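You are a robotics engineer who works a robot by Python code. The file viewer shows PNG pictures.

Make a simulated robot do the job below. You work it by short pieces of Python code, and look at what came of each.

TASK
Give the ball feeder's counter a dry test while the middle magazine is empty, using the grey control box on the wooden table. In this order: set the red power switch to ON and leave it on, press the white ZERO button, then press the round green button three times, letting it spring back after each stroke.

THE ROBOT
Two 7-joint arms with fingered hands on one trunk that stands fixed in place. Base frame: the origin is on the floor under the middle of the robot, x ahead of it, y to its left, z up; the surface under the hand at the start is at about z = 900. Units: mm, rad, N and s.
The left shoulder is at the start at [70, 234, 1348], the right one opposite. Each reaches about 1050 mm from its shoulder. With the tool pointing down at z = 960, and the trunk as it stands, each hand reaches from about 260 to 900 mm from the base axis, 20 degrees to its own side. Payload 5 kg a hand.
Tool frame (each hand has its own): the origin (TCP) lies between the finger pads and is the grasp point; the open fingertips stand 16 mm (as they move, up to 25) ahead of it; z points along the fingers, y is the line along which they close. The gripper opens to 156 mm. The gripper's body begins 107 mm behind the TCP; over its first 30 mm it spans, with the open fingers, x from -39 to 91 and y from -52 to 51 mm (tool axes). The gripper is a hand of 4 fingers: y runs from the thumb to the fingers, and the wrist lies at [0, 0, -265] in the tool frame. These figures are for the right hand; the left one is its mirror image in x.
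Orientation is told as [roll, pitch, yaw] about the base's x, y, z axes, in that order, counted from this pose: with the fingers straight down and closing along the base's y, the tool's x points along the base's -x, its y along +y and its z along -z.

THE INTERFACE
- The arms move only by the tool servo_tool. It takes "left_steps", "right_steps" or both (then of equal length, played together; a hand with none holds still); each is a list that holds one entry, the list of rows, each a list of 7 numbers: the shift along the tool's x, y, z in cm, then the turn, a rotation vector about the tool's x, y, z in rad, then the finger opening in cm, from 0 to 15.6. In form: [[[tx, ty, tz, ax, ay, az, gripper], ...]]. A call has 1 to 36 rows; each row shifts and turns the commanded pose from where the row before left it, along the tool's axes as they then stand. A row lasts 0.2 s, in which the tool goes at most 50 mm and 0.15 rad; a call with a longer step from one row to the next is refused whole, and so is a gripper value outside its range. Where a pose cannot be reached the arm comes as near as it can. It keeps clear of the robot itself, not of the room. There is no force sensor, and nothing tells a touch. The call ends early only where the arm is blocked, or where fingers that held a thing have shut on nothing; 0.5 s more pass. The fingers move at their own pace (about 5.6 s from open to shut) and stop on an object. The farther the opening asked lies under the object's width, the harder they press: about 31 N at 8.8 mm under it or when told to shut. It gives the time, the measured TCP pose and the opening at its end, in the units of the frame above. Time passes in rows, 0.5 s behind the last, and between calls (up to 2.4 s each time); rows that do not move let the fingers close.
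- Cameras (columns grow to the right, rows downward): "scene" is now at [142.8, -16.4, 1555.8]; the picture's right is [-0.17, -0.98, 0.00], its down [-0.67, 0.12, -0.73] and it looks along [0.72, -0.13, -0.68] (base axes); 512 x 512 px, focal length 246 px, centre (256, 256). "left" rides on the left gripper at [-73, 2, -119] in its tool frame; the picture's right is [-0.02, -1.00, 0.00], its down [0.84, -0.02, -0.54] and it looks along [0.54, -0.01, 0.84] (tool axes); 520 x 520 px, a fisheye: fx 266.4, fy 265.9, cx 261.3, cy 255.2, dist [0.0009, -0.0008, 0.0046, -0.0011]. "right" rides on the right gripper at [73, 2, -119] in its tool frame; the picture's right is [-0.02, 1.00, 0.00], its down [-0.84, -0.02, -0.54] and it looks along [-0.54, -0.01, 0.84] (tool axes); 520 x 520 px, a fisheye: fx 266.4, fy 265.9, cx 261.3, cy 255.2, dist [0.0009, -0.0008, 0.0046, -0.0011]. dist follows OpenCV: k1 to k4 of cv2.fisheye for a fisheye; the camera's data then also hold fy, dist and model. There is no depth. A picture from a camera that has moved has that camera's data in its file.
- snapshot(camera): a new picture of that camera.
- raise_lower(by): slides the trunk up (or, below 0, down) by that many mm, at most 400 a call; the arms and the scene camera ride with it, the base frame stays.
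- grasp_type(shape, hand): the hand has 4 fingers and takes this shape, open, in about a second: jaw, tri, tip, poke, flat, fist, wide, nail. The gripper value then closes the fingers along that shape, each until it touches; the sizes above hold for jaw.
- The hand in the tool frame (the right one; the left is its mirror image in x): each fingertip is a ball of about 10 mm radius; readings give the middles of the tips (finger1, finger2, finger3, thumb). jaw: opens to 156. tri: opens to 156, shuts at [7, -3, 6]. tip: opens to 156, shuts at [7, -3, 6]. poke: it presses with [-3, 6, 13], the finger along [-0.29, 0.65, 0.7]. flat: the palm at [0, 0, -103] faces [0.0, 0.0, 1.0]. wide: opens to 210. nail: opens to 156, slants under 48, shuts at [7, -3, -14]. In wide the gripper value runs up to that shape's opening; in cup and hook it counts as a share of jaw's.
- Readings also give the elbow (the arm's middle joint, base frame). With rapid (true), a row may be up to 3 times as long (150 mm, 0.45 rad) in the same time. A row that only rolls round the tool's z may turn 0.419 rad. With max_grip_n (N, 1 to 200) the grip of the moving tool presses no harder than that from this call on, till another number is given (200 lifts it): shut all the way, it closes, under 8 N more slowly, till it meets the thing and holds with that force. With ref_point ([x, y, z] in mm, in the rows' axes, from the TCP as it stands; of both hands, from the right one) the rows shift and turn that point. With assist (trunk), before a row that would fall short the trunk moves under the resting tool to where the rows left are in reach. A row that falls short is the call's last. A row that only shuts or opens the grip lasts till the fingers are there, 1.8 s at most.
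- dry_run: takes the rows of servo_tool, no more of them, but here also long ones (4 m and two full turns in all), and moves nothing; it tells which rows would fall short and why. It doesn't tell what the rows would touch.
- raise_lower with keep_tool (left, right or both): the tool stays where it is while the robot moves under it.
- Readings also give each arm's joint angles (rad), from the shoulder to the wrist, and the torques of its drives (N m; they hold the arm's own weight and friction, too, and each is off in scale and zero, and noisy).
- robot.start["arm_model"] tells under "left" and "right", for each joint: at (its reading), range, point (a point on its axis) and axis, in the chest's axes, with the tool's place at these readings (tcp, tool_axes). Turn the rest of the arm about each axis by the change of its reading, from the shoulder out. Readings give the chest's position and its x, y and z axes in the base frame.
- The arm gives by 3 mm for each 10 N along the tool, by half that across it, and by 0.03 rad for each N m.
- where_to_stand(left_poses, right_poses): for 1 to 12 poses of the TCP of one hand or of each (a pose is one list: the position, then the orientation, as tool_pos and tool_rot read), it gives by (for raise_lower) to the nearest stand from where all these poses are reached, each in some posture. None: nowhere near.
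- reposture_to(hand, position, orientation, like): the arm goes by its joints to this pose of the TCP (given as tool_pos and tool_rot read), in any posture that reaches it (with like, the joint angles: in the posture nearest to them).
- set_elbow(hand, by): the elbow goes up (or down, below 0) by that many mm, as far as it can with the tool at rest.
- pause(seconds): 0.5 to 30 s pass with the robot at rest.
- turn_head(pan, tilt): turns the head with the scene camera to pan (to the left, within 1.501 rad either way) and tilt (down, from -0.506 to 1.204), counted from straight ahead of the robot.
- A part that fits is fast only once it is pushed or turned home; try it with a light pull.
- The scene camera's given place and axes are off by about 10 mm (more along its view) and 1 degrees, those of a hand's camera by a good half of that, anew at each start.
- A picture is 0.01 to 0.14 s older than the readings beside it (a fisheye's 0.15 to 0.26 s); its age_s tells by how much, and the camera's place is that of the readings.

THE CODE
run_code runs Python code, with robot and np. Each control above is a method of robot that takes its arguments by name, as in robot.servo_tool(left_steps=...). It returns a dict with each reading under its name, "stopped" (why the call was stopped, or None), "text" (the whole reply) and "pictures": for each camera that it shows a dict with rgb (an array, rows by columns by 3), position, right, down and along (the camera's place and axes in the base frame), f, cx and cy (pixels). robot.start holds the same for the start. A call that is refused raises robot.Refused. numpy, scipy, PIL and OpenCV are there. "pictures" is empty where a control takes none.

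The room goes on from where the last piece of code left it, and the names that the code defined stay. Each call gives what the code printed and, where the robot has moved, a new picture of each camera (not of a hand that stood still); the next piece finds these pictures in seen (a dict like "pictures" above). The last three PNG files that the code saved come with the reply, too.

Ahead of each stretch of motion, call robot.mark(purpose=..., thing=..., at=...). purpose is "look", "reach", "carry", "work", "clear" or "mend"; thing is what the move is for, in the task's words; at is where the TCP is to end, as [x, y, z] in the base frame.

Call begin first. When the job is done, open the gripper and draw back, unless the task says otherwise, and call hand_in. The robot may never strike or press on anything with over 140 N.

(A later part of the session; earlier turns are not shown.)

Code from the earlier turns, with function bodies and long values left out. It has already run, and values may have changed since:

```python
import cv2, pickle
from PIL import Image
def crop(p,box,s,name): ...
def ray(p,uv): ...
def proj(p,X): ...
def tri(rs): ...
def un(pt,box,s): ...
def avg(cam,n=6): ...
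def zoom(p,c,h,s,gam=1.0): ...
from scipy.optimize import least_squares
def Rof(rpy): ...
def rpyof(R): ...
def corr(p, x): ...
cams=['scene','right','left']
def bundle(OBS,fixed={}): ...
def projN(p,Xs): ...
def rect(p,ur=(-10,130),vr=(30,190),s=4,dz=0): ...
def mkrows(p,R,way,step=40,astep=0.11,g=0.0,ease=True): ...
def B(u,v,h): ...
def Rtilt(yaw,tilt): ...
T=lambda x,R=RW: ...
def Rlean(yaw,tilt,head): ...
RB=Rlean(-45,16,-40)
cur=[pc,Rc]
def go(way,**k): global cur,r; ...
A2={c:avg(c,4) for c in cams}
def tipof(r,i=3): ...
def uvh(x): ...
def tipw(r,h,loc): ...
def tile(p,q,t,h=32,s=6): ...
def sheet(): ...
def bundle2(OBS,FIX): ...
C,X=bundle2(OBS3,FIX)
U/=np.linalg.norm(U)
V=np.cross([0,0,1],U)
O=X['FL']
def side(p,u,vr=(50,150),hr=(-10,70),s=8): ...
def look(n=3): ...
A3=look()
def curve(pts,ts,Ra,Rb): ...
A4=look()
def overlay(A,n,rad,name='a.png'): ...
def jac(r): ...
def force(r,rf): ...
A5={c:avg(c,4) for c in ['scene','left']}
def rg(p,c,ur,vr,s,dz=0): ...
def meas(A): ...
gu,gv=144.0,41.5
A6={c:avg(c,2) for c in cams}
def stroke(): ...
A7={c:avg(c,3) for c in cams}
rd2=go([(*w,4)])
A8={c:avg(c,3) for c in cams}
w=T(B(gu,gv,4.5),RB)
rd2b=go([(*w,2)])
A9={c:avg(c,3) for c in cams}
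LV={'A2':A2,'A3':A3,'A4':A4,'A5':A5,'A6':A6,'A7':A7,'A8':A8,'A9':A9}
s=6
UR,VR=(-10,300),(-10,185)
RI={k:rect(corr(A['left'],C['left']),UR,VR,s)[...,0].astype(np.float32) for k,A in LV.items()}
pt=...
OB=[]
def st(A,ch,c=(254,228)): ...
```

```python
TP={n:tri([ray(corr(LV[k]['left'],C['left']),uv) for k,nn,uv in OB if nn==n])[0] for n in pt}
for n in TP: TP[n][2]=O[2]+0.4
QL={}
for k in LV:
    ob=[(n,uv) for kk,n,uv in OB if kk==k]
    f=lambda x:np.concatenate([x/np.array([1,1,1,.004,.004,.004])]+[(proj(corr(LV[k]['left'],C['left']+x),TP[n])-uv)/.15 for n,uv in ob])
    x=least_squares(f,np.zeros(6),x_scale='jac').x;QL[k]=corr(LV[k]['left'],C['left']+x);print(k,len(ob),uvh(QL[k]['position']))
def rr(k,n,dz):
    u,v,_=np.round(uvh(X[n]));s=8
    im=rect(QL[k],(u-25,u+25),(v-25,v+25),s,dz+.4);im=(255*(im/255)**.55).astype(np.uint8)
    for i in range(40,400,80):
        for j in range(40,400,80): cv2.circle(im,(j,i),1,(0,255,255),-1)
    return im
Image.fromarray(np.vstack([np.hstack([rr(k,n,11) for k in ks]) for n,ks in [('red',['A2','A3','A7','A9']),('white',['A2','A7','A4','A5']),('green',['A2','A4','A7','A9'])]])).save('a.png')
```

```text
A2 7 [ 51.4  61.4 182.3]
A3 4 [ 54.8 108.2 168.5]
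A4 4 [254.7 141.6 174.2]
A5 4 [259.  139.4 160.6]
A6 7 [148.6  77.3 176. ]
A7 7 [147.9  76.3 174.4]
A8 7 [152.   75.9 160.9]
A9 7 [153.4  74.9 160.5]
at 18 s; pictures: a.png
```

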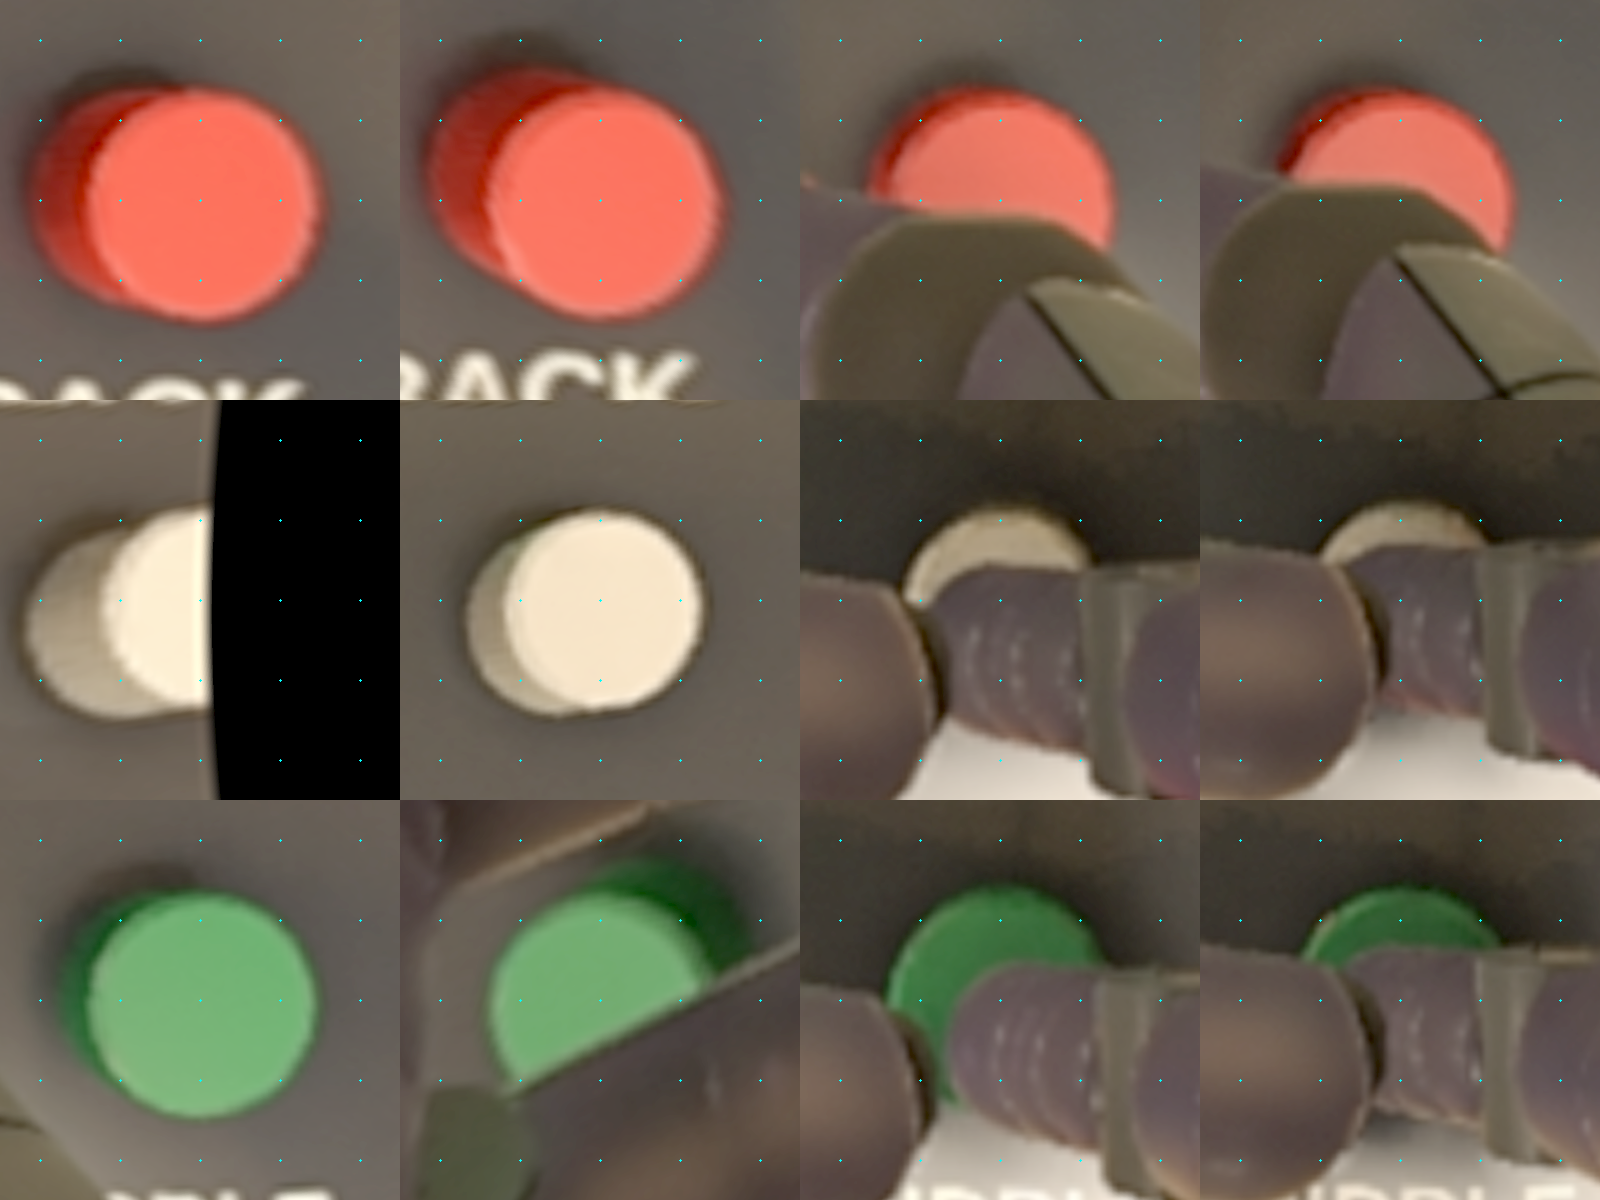

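```python
def edge(k,n,c,r0,angs):
    q=QL[k];im=np.asarray(q['rgb'],np.float32)[...,1];out=[]
    for a in np.radians(angs):
        rs=np.arange(r0-2.2,r0+2.5,.05);e=np.cos(a)*U+np.sin(a)*V
        P=B(c[0],c[1],11.4)+rs[:,None]*e;x,y=projN(q,P)
        pr=cv2.remap(im,x[None].astype(np.float32),y[None].astype(np.float32),cv2.INTER_CUBIC)[0]
        th=(pr.max()+pr[-10:].mean())/2;i=np.nonzero(pr>th)[0].max()
        d=P[i]-q['position'];out.append((rs[i],(d@e)/-d[2]))
    return np.array(out).mean(0).round(3)
for k in ['A6','A7','A8','A9']: print(k,edge(k,'green',(144.2,41.5),14,range(146,158,1)))
for k in ['A4','A5']: print(k,edge(k,'white',(249.4,104.9),12.3,range(132,146,1)),edge(k,'white',(249.4,104.9),12.8,range(70,110,2)))
```

```text
A6 [13.938  0.004]
A7 [13.892  0.004]
A8 [13.783  0.028]
A9 [13.842  0.04 ]
A4 [12.071 -0.051] [12.018 -0.148]
A5 [12.232 -0.022] [12.738 -0.142]
at 18 s; pictures: none, as the robot has not moved
```

```python
def prof(k,c,angs,rs):
    q=QL[k];im=np.asarray(q['rgb'],np.float32);out=[];par=[]
    for a in np.radians(angs):
        e=np.cos(a)*U+np.sin(a)*V
        P=B(c[0],c[1],11.4)+rs[:,None]*e;x,y=projN(q,P)
        out.append(cv2.remap(im,x[None].astype(np.float32),y[None].astype(np.float32),cv2.INTER_CUBIC)[0])
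        d=P[len(rs)//2]-q['position'];par.append((d@e)/-d[2])
    return np.mean(out,0),np.mean(par)
np.set_printoptions(linewidth=200)
rs=np.arange(12,16.8,.25);print(rs)
for k in ['A6','A7','A8','A9']:
    p,par=prof(k,(144.2,41.5),range(55,111),rs);g=p[:,1];print(k,round(par,3),(100*(g-g[-1])/(g[0]-g[-1])).round().astype(int))
rs=np.arange(10.3,15.1,.25);print(rs)
for k in ['A4','A5']:
    p,par=prof(k,(249.4,104.9),range(55,111),rs);g=p[:,1];print(k,round(par,3),(100*(g-g[-1])/(g[0]-g[-1])).round().astype(int))
```

```text
[12.   12.25 12.5  12.75 13.   13.25 13.5  13.75 14.   14.25 14.5  14.75 15.   15.25 15.5  15.75 16.   16.25 16.5  16.75]
A6 -0.123 [100  96  93  88  82  75  65  56  46  36  28  19  11   5   1   0  -1  -1   0   0]
A7 -0.117 [100  96  93  89  84  77  68  58  47  36  26  17   9   3   0  -1  -2  -1  -1   0]
A8 -0.129 [100 103 107 112 116 117 112 102  85  64  42  25  12   4   0  -2  -2  -2  -1   0]
A9 -0.124 [100 103 107 111 115 116 112 102  84  64  41  23  10   3   0  -1  -1  -1  -1   0]
[10.3  10.55 10.8  11.05 11.3  11.55 11.8  12.05 12.3  12.55 12.8  13.05 13.3  13.55 13.8  14.05 14.3  14.55 14.8  15.05]
A4 -0.14 [100  96  93  90  83  72  60  46  34  24  17  12   7   4   2   1   1   1   0   0]
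A5 -0.142 [100 100  99  97  94  91  87  81  74  63  51  39  28  18   9   4   1   0   0   0]
at 18 s; pictures: none, as the robot has not moved
```

```python
w=T(B(gu,gv,10),RB)
robot.mark(purpose="work",thing="round green button",at=[float(x) for x in w[0]])
ru2=go([(*T(B(gu,gv,35),RB),3)])
A10={'left':avg('left',1)}
rd3=go([(*w,4)]);f3=force(rd3,ru2);print('force',f3)
A11={'left':avg('left',1)}
if f3[2]<-10:
    way=curve([(gu,gv,42),(95,-25,190)],[2,8],RB,RB)
    robot.mark(purpose="clear",thing="round green button",at=[float(x) for x in way[-1][0]])
    go(way)
A12=look()
Image.fromarray(np.hstack([st(A,1) for A in (A10,A11)])).save('a.png')
Image.fromarray(zoom(A12['left'],(290,170),130,4,0.8)).save('c.png')
```

```text
stopped None pos [747.1 -52.1 999.1] err [ 0.5  0.1 -0.7] rot err [-0.002 -0.003  0.   ]
tip uvh [146.   40.8  33.9] thumb [1.1, -2.3, 6.7] q [1.415, 0.312, -1.543, 1.072, -1.71, 1.201, -1.59] tq [23.23, -0.53, 17.65, -3.05, 1.17, -0.48, -0.5] chest [-0.9, 0.3, 1346.8]
stopped None pos [745.2 -55.2 984.4] err [-1.4 -3.   9.6] rot err [-0.01  -0.011  0.   ]
tip uvh [143.3  42.1  21.7] thumb [0.0, 4.0, 4.6] q [1.395, 0.309, -1.55, 1.065, -1.721, 1.169, -1.59] tq [15.83, 2.69, 5.72, -4.54, -0.77, 0.76, -0.46] chest [-1.9, 1.0, 1347.4]
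force [ -0.8   4.6 -14.3]
stopped None pos [ 734.5   28.4 1152.7] err [ 0.6 -1.  -2.1] rot err [-0.001 -0.004  0.002]
tip uvh [ 95.4 -24.2 188.3] thumb [0.2, 0.1, 6.2] q [1.583, 0.531, -1.445, 1.267, -1.611, 1.415, -1.62] tq [22.48, 0.28, 19.32, -3.95, 1.16, -0.35, -0.52] chest [0.2, -0.5, 1348.6]
at 23 s; pictures: scene, right, left, b.png, a.png, c.png
```

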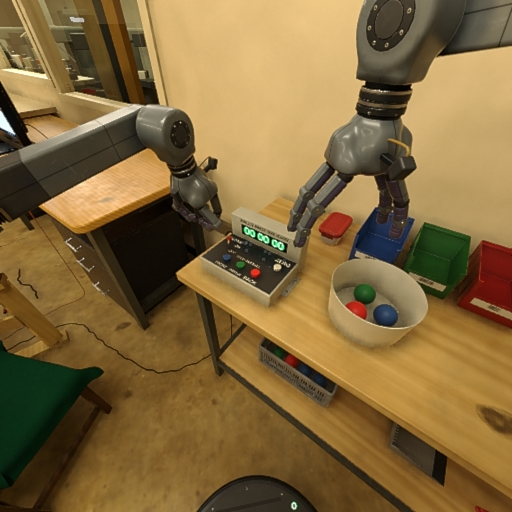

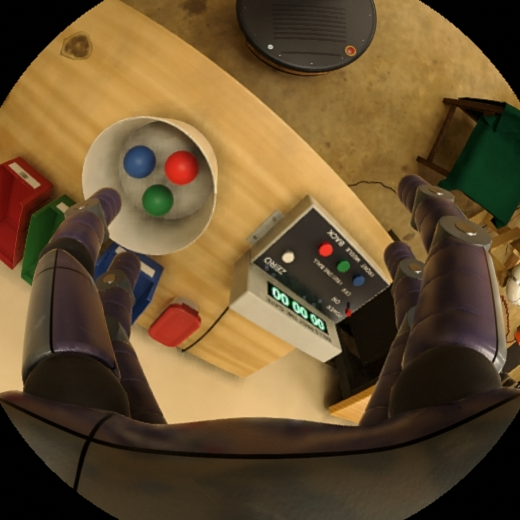

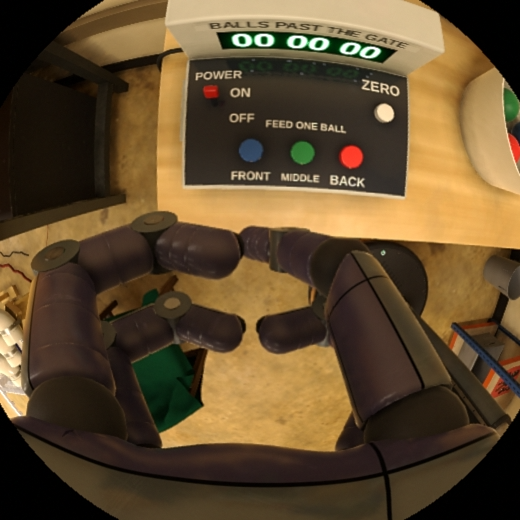

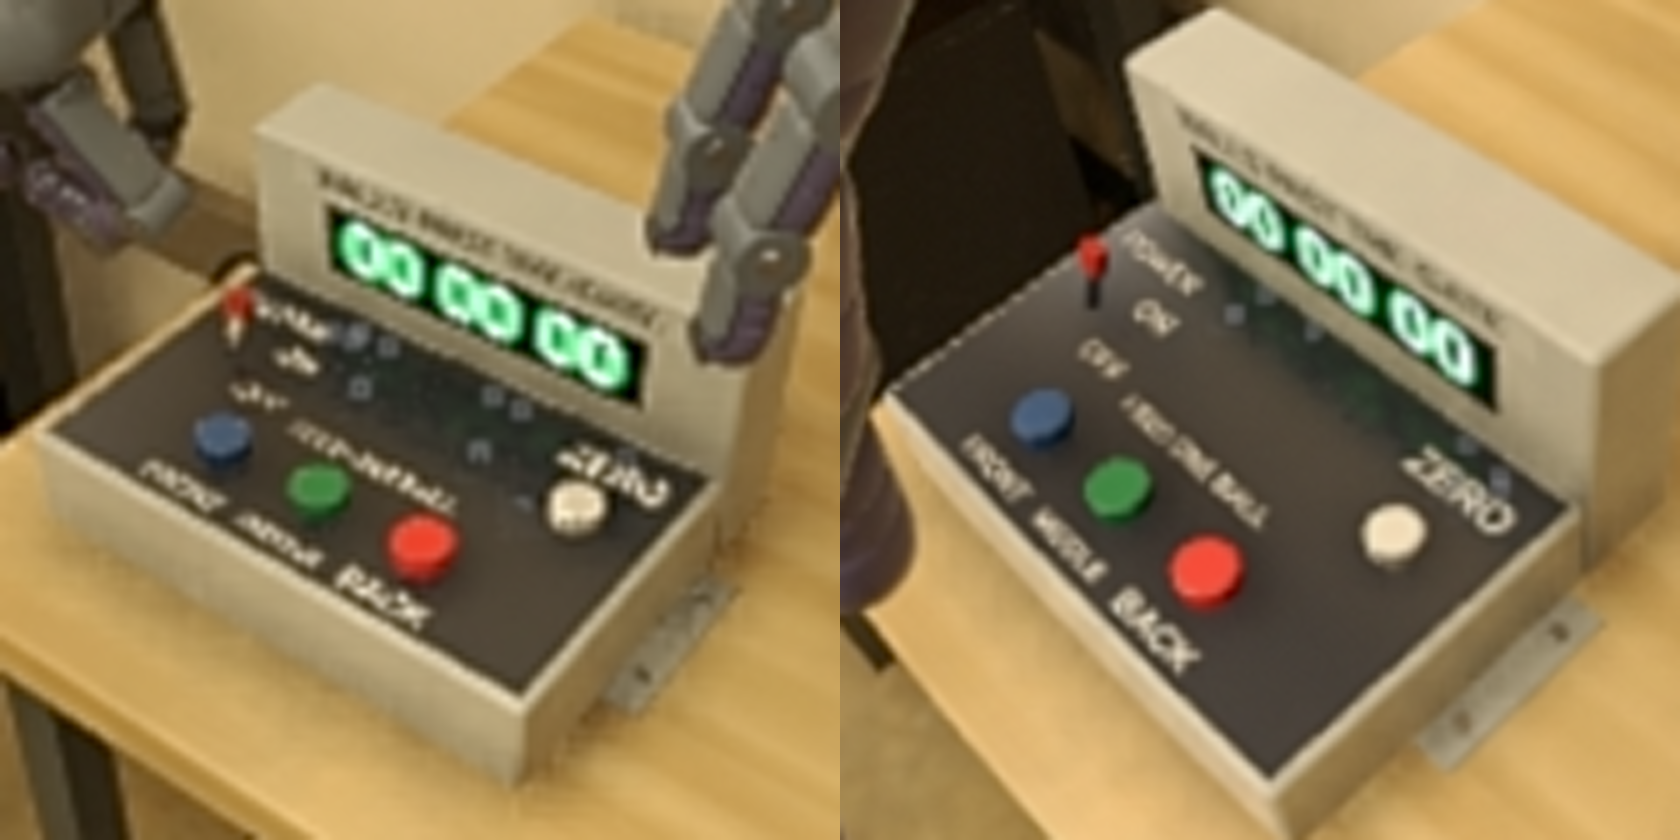

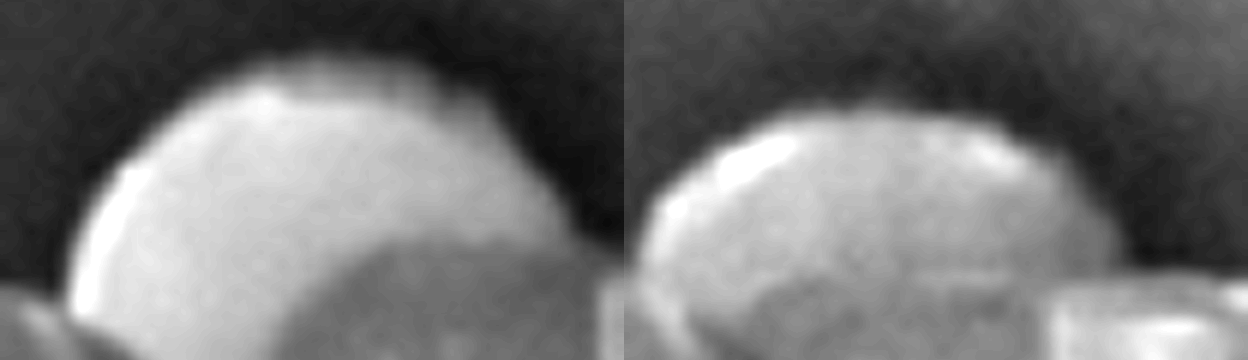

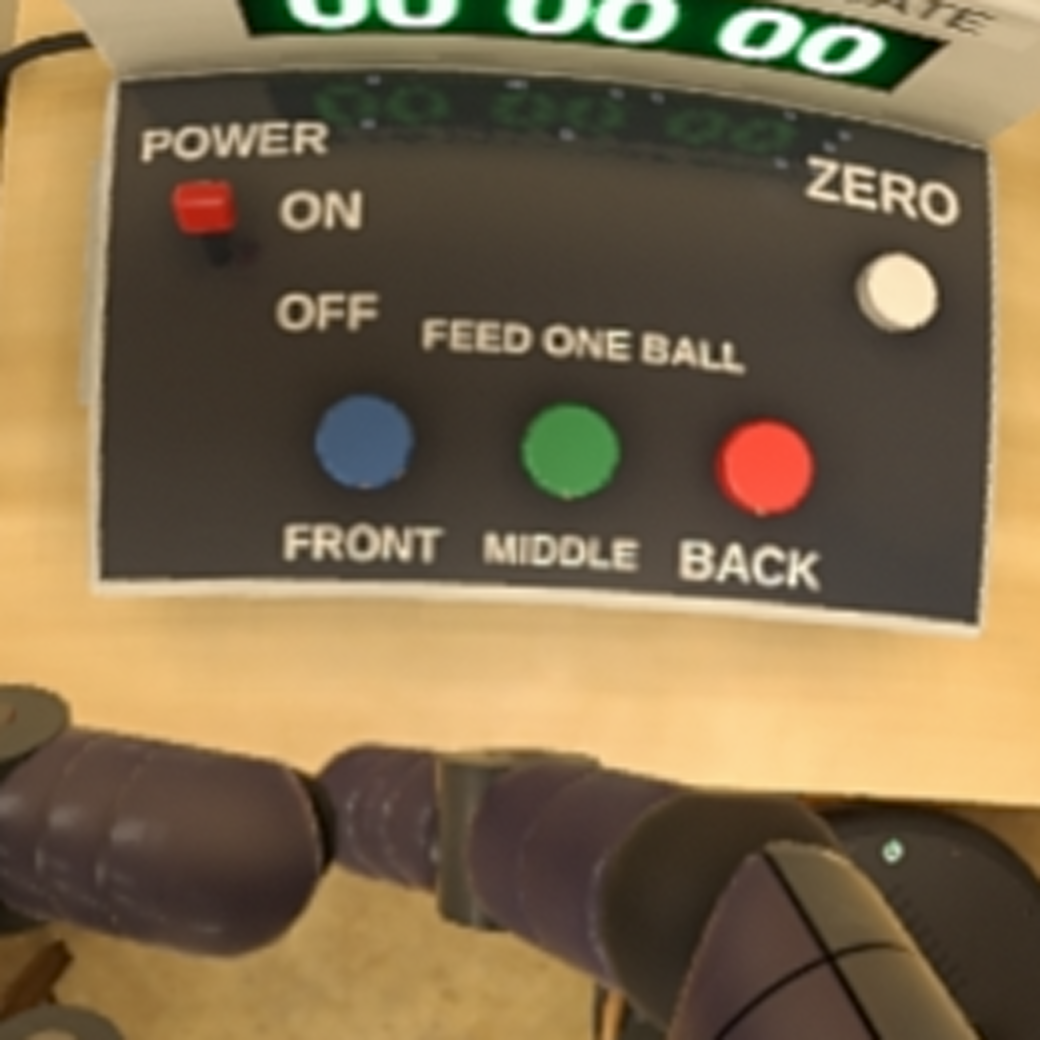

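```python
robot.mark(purpose="clear",thing="grey control box",at=[float(x) for x in cur[0]])
r=robot.grasp_type(shape='jaw',hand='left');print(r['left_grip_width'],r['left_tool_pos'],r['stopped'])
```

```text
152.0 [734.2, 28.6, 1152.9] None
at 24 s; pictures: scene, left
```

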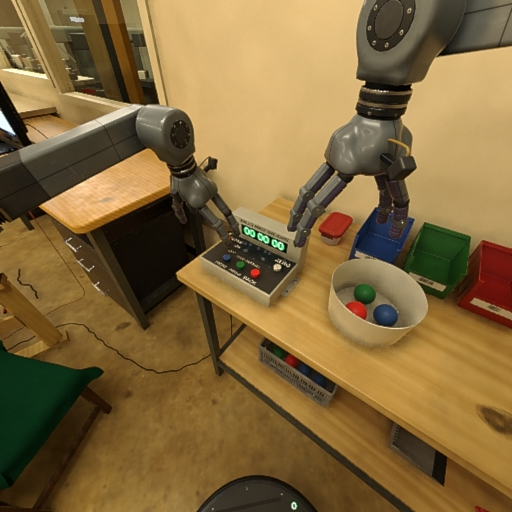

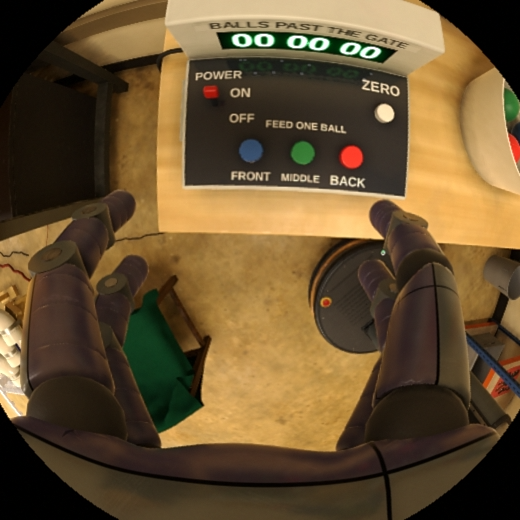

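Request:
hand_in()

```text
Handed in.
```

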